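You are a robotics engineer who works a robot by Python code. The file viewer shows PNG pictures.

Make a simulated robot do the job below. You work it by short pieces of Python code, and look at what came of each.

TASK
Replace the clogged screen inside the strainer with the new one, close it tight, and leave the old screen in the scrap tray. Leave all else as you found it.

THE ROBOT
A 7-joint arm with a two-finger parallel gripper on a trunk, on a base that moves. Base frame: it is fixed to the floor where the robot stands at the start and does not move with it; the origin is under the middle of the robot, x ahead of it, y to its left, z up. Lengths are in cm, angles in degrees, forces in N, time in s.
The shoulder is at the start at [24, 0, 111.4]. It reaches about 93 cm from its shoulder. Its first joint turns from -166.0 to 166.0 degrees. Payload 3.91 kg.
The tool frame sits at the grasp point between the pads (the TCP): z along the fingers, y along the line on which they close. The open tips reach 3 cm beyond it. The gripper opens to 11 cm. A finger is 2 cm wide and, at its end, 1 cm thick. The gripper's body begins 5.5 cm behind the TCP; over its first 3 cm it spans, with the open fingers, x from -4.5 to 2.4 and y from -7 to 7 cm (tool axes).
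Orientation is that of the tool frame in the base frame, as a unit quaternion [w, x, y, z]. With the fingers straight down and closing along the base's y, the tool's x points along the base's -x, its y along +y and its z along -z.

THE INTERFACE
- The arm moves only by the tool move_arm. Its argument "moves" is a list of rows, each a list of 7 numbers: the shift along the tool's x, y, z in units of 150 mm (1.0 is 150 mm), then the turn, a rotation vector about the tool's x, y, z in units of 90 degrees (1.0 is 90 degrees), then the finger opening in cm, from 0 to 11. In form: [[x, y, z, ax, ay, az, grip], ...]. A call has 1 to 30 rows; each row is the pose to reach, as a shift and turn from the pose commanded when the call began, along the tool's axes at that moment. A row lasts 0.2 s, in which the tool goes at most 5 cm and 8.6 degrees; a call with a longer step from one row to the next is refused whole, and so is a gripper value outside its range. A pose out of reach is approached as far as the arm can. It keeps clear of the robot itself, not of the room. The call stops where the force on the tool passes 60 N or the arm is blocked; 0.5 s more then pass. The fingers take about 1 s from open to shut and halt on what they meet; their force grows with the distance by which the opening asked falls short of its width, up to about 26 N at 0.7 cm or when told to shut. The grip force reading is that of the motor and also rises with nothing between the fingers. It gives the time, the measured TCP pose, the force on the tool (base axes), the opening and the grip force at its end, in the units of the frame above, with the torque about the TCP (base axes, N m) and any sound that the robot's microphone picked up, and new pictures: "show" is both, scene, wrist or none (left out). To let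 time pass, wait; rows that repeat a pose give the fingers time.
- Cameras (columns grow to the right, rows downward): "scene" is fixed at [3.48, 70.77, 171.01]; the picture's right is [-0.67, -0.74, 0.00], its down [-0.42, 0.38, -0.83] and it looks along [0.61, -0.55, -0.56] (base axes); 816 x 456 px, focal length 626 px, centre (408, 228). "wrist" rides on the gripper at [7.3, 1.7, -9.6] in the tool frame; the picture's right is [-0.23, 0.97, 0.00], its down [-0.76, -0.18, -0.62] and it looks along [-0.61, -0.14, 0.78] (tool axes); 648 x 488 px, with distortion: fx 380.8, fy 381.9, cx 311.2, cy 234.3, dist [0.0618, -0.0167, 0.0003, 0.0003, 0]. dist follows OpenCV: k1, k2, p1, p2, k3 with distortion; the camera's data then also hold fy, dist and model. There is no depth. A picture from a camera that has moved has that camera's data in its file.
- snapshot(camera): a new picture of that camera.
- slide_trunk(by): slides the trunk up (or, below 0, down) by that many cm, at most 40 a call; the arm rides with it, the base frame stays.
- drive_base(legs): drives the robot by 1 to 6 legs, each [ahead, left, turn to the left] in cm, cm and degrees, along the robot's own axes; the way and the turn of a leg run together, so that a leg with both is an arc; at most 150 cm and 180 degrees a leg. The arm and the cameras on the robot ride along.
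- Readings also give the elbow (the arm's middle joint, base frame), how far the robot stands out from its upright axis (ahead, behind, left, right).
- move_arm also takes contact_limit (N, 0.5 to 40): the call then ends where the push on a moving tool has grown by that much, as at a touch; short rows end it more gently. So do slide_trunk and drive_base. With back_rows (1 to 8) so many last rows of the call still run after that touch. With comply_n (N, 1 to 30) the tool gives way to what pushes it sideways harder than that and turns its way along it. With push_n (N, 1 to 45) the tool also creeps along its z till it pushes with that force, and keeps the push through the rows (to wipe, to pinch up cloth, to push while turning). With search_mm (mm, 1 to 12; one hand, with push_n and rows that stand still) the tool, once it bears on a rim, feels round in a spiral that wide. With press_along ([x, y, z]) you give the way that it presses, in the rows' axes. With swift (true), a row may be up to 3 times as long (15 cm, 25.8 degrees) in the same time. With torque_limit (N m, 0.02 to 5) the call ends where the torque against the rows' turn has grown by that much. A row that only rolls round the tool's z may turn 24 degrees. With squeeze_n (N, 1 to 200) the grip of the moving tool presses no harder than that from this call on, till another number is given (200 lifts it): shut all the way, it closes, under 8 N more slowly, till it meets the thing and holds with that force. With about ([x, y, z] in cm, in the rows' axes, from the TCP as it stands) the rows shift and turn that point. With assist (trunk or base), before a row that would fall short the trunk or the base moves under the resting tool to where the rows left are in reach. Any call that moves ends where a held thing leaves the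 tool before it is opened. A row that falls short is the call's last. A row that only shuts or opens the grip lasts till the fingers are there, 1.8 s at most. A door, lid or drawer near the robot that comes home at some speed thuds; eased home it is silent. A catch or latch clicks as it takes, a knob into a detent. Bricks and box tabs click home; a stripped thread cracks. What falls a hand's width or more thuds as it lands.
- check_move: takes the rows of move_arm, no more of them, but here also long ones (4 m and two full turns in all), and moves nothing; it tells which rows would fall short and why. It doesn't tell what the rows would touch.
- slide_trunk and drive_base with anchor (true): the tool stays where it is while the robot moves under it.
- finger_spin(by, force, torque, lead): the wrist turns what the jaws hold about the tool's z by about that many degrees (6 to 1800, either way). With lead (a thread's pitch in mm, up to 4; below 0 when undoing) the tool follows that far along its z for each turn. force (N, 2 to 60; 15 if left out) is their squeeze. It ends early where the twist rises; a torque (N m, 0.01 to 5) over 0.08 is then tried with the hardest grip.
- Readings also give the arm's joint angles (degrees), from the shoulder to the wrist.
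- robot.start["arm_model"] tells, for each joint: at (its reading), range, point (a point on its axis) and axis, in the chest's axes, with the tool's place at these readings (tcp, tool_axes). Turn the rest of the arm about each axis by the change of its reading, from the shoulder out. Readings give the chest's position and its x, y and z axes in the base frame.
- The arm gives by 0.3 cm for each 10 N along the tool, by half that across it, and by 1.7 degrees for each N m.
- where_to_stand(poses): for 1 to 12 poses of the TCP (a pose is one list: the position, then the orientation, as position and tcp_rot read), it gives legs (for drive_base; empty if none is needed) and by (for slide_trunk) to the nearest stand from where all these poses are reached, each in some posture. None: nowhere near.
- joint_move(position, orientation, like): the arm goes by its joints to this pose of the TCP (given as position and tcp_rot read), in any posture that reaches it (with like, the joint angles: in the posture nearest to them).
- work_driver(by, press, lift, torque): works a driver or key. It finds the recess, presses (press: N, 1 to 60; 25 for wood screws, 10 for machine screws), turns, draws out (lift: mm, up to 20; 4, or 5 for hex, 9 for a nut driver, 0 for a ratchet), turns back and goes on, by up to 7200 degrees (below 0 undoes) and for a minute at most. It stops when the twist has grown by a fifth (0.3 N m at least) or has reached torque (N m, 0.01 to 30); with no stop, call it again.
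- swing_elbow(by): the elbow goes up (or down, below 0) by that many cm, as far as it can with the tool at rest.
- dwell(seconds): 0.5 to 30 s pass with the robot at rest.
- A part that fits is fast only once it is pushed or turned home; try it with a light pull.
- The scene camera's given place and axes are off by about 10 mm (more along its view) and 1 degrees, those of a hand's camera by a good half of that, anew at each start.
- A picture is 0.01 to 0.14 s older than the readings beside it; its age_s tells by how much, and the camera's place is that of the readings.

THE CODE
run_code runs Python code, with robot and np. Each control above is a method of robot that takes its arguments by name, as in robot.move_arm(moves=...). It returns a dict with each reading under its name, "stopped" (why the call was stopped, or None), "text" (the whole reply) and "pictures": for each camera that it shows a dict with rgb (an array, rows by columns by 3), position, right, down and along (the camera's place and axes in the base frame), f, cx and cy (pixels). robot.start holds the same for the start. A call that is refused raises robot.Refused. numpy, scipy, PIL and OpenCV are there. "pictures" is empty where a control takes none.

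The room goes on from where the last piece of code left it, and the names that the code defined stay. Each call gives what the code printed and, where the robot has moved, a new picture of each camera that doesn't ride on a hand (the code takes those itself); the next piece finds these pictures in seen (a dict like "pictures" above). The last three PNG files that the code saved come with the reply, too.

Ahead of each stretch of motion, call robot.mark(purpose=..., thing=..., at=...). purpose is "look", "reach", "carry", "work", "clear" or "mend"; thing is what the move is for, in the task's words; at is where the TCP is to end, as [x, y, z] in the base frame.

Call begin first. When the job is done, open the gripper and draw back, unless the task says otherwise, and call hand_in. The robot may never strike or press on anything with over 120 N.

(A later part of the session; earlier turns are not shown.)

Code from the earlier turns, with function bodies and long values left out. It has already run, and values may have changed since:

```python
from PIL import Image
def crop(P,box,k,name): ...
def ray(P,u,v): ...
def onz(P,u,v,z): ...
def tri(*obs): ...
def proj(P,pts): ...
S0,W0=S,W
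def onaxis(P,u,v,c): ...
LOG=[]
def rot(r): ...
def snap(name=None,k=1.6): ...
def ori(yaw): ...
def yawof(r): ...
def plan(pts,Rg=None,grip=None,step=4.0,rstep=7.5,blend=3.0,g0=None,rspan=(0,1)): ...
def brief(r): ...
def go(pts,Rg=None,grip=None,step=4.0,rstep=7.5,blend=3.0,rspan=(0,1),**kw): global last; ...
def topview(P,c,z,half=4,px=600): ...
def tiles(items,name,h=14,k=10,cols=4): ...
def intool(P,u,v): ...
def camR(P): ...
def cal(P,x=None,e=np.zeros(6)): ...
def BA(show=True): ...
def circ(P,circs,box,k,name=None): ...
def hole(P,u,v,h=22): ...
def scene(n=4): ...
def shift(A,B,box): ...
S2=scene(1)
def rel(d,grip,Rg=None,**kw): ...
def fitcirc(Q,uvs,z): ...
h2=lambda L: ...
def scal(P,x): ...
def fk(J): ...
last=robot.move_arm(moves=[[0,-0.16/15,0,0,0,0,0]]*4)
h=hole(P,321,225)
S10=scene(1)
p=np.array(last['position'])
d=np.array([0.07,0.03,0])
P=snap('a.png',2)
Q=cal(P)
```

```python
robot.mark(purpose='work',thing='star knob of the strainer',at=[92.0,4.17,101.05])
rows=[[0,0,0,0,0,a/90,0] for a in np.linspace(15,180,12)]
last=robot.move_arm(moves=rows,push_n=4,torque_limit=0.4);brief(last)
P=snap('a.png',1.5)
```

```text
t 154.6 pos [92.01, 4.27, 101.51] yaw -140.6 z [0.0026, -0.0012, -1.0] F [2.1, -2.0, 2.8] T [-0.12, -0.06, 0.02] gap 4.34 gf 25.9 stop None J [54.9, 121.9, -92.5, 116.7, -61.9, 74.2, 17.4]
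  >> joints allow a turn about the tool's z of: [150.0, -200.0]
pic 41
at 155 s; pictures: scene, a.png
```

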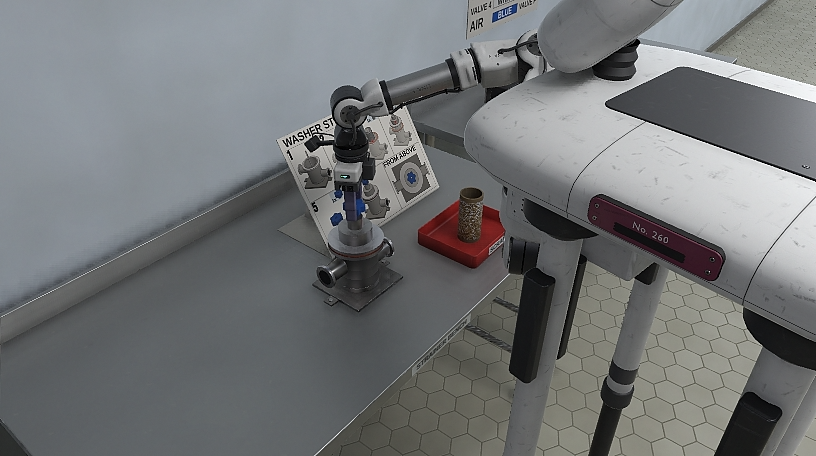

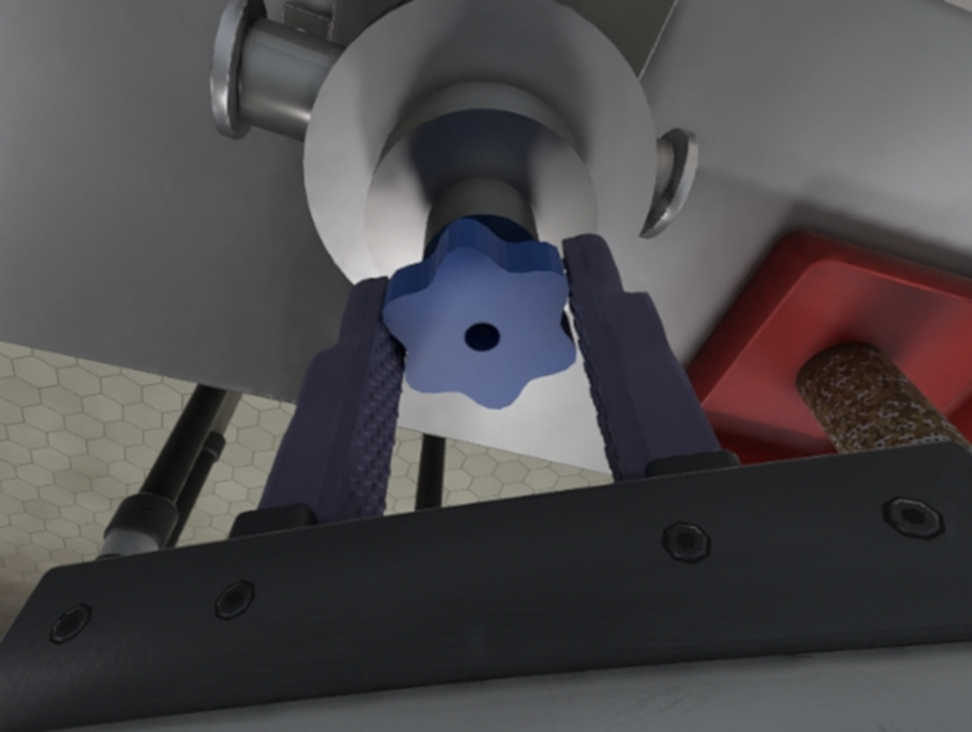

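```python
last=robot.finger_spin(by=1800,force=22,torque=1.0,lead=1.25);brief(last)
P=snap('a.png',2);S11=scene(1)
tiles([(S0,354,213),(S11,354,213)],'b.png',h=18,k=16,cols=2)
```

```text
t 213.0 pos [91.93, 4.02, 101.26] yaw 173.2 z [-0.016, 0.0009, -0.9999] F [-0.1, -0.4, -0.1] T [-0.01, -0.01, 0.04] gap 6.64 gf 0.1 stop it turns too hard, or the strokes slip, at about 0.96 N m J [54.6, 113.5, -88.1, 116.3, -67.2, 81.8, 66.7]
  >> mean force: [0.06, 0.25, -0.16]
  >> fingers rolled: 1315.0
  >> strokes: 10
  >> stopped: it turns too hard, or the strokes slip, at about 0.96 N m
pic 42
at 213 s; pictures: scene, a.png, b.png
```

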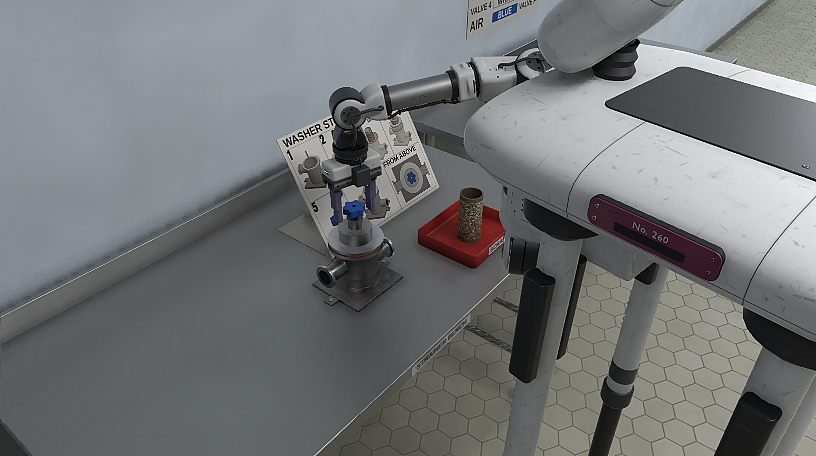

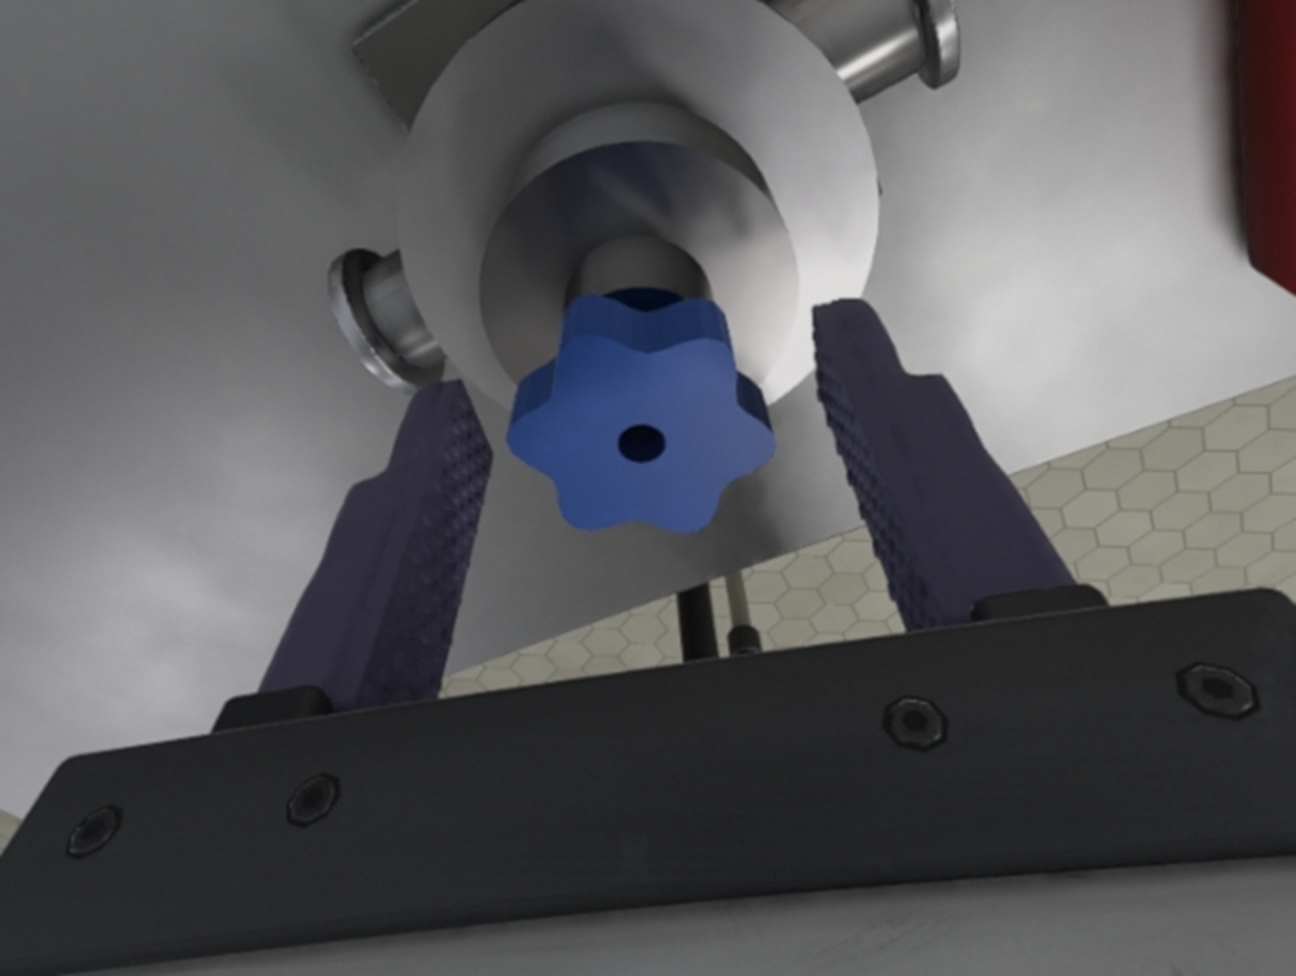

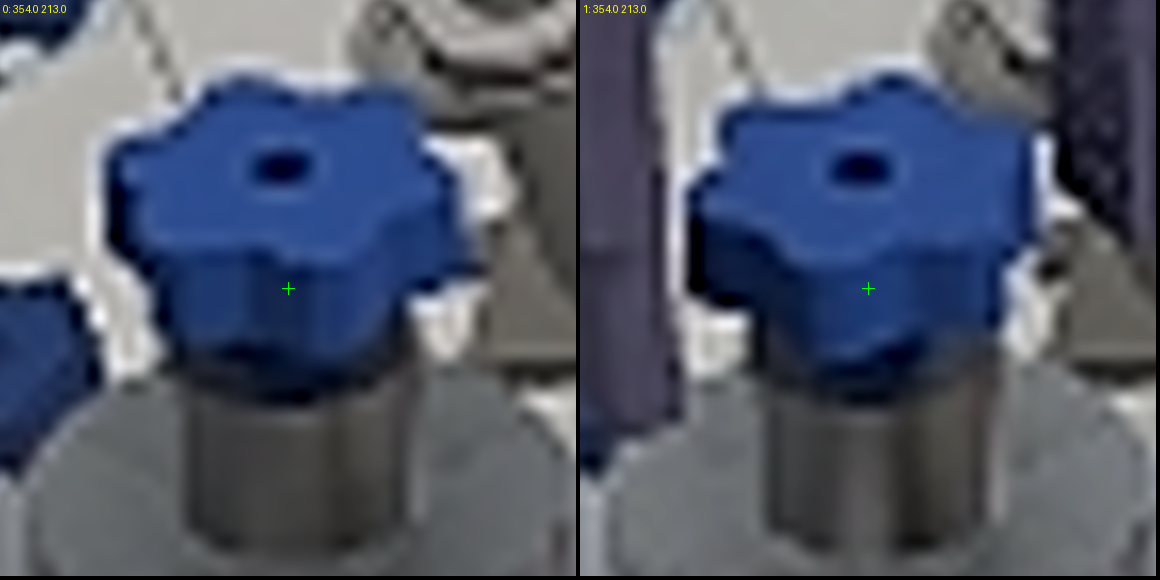

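```python
S11=scene(3)
print('hole',shift(S0,S11,(349,203,360,209)),'cover',shift(S0,S11,(335,235,380,262)),'plate',shift(S0,S11,(340,290,380,315)))
Q=cal(P);h=hole(P,320,221);print(h,onaxis(Q,*h,[92.0,4.17]))
Image.fromarray(np.hstack([topview(cal(LOG[3]),[92,4.17],100.05,px=500),topview(Q,[92,4.17],100.05,px=500)])).save('a.png')
tiles([(S0,355,235),(S11,355,235)],'c.png',h=45,k=6,cols=2)
print(robot.check_move(moves=plan([[91.95,4.05,110],[86,2,116]],None,6.6))['text'])
```

```text
hole (array([-0.03,  0.13]), 0.979) cover (array([ 0.15, -0.08]), 0.95) plate (array([-0.07,  0.1 ]), 0.935)
(np.float64(320.48), np.float64(221.01)) [ 91.97   4.07 100.33]
every row is in reach
at 213 s; pictures: scene, a.png, c.png
```

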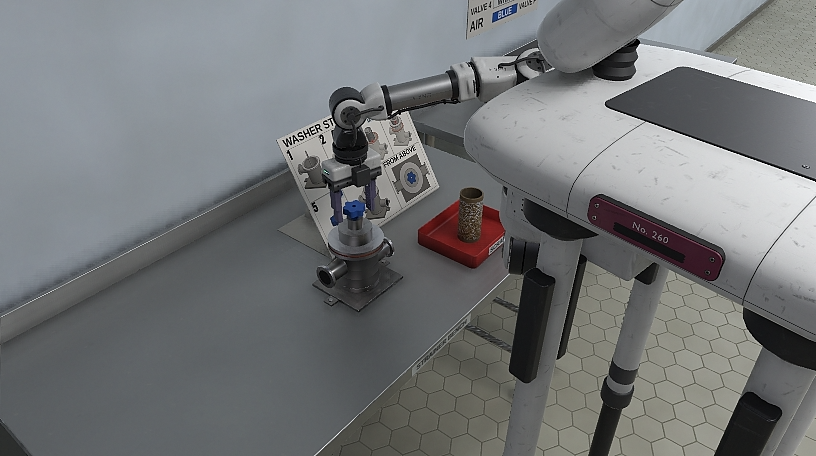

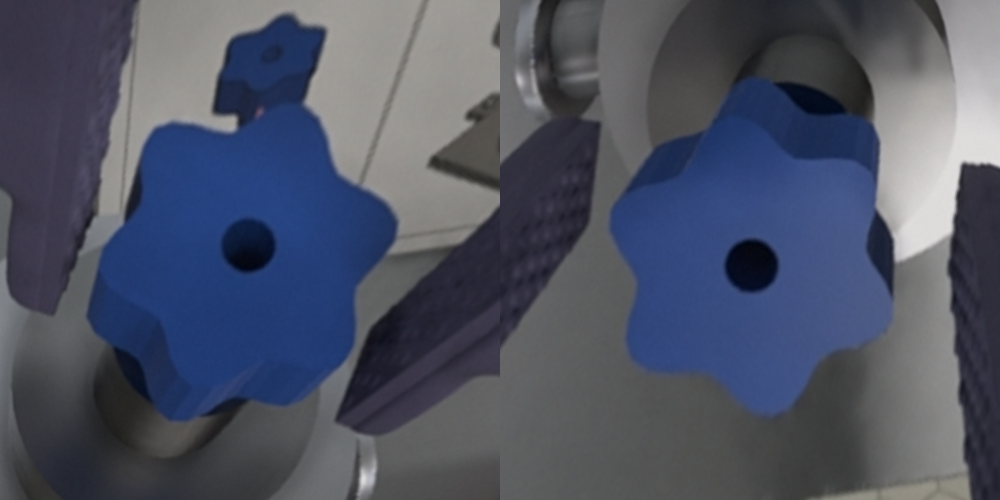

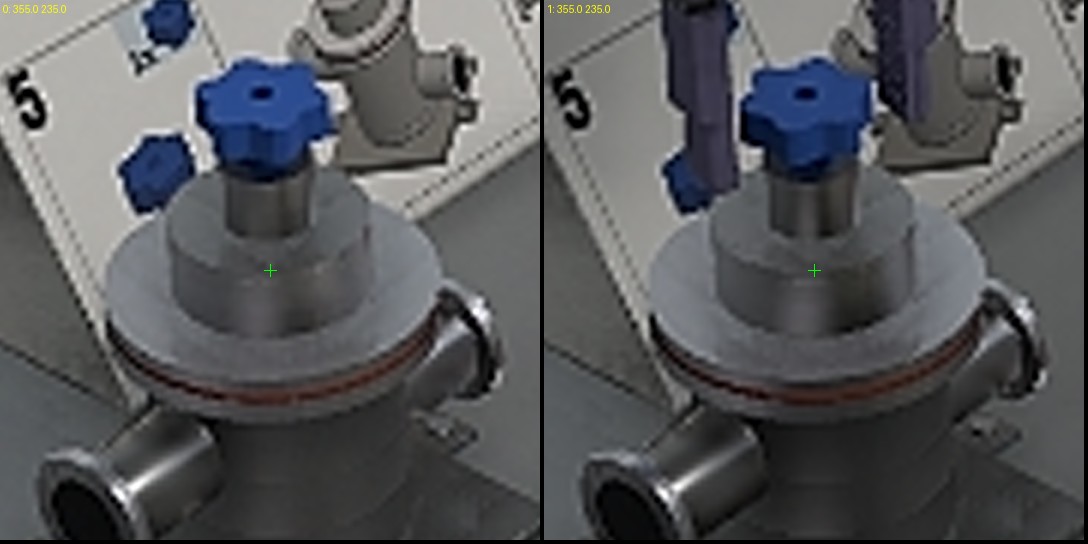

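```python
robot.mark(purpose='clear',thing='strainer',at=[85,2,118])
go([[91.97,4.04,112],[85,2,118]],None,8.0,step=3,blend=4)
S12=scene(2);crop(S12,(250,80,540,400),3,'a.png')
print('tray',shift(S0,S12,(416,226,450,258)),'card',shift(S0,S12,(385,150,435,205)))
```

```text
t 215.0 pos [85.04, 2.0, 117.93] yaw 173.2 z [-0.012, 0.0007, -0.9999] F [0.0, 0.4, -0.3] T [-0.03, -0.02, 0.01] gap 8.03 gf 0.1 stop None J [63.9, 116.6, -61.0, 114.8, -52.4, 102.1, 68.3]
  >> joints allow a turn about the tool's z of: [30.0, -250.0]
tray (array([ 0.12, -0.08]), 0.932) card (array([-0.01,  0.01]), 0.995)
at 215 s; pictures: scene, a.png
```

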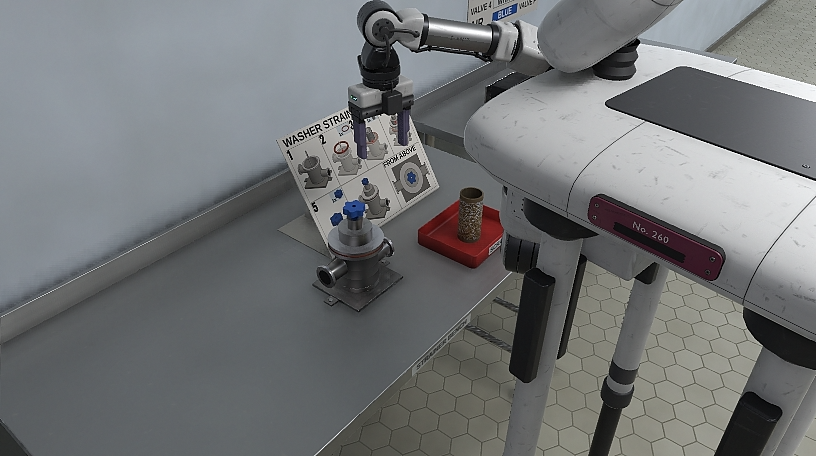

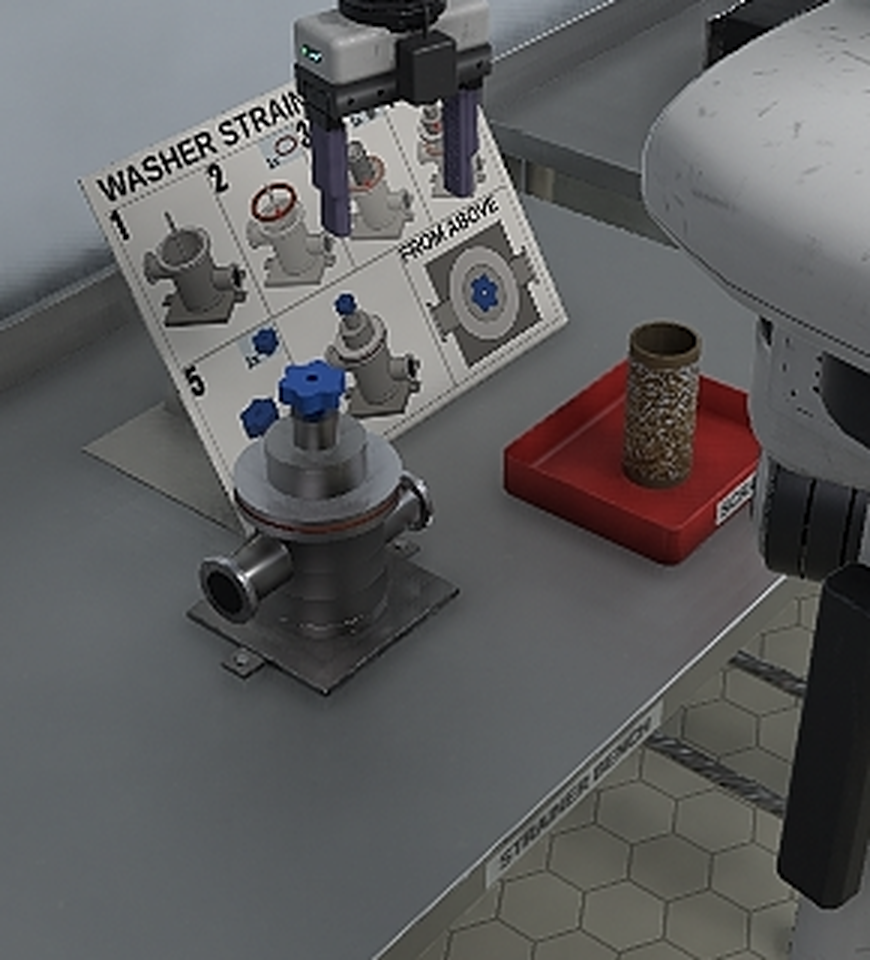

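Request:
hand_in()

```text
Handed in.
```

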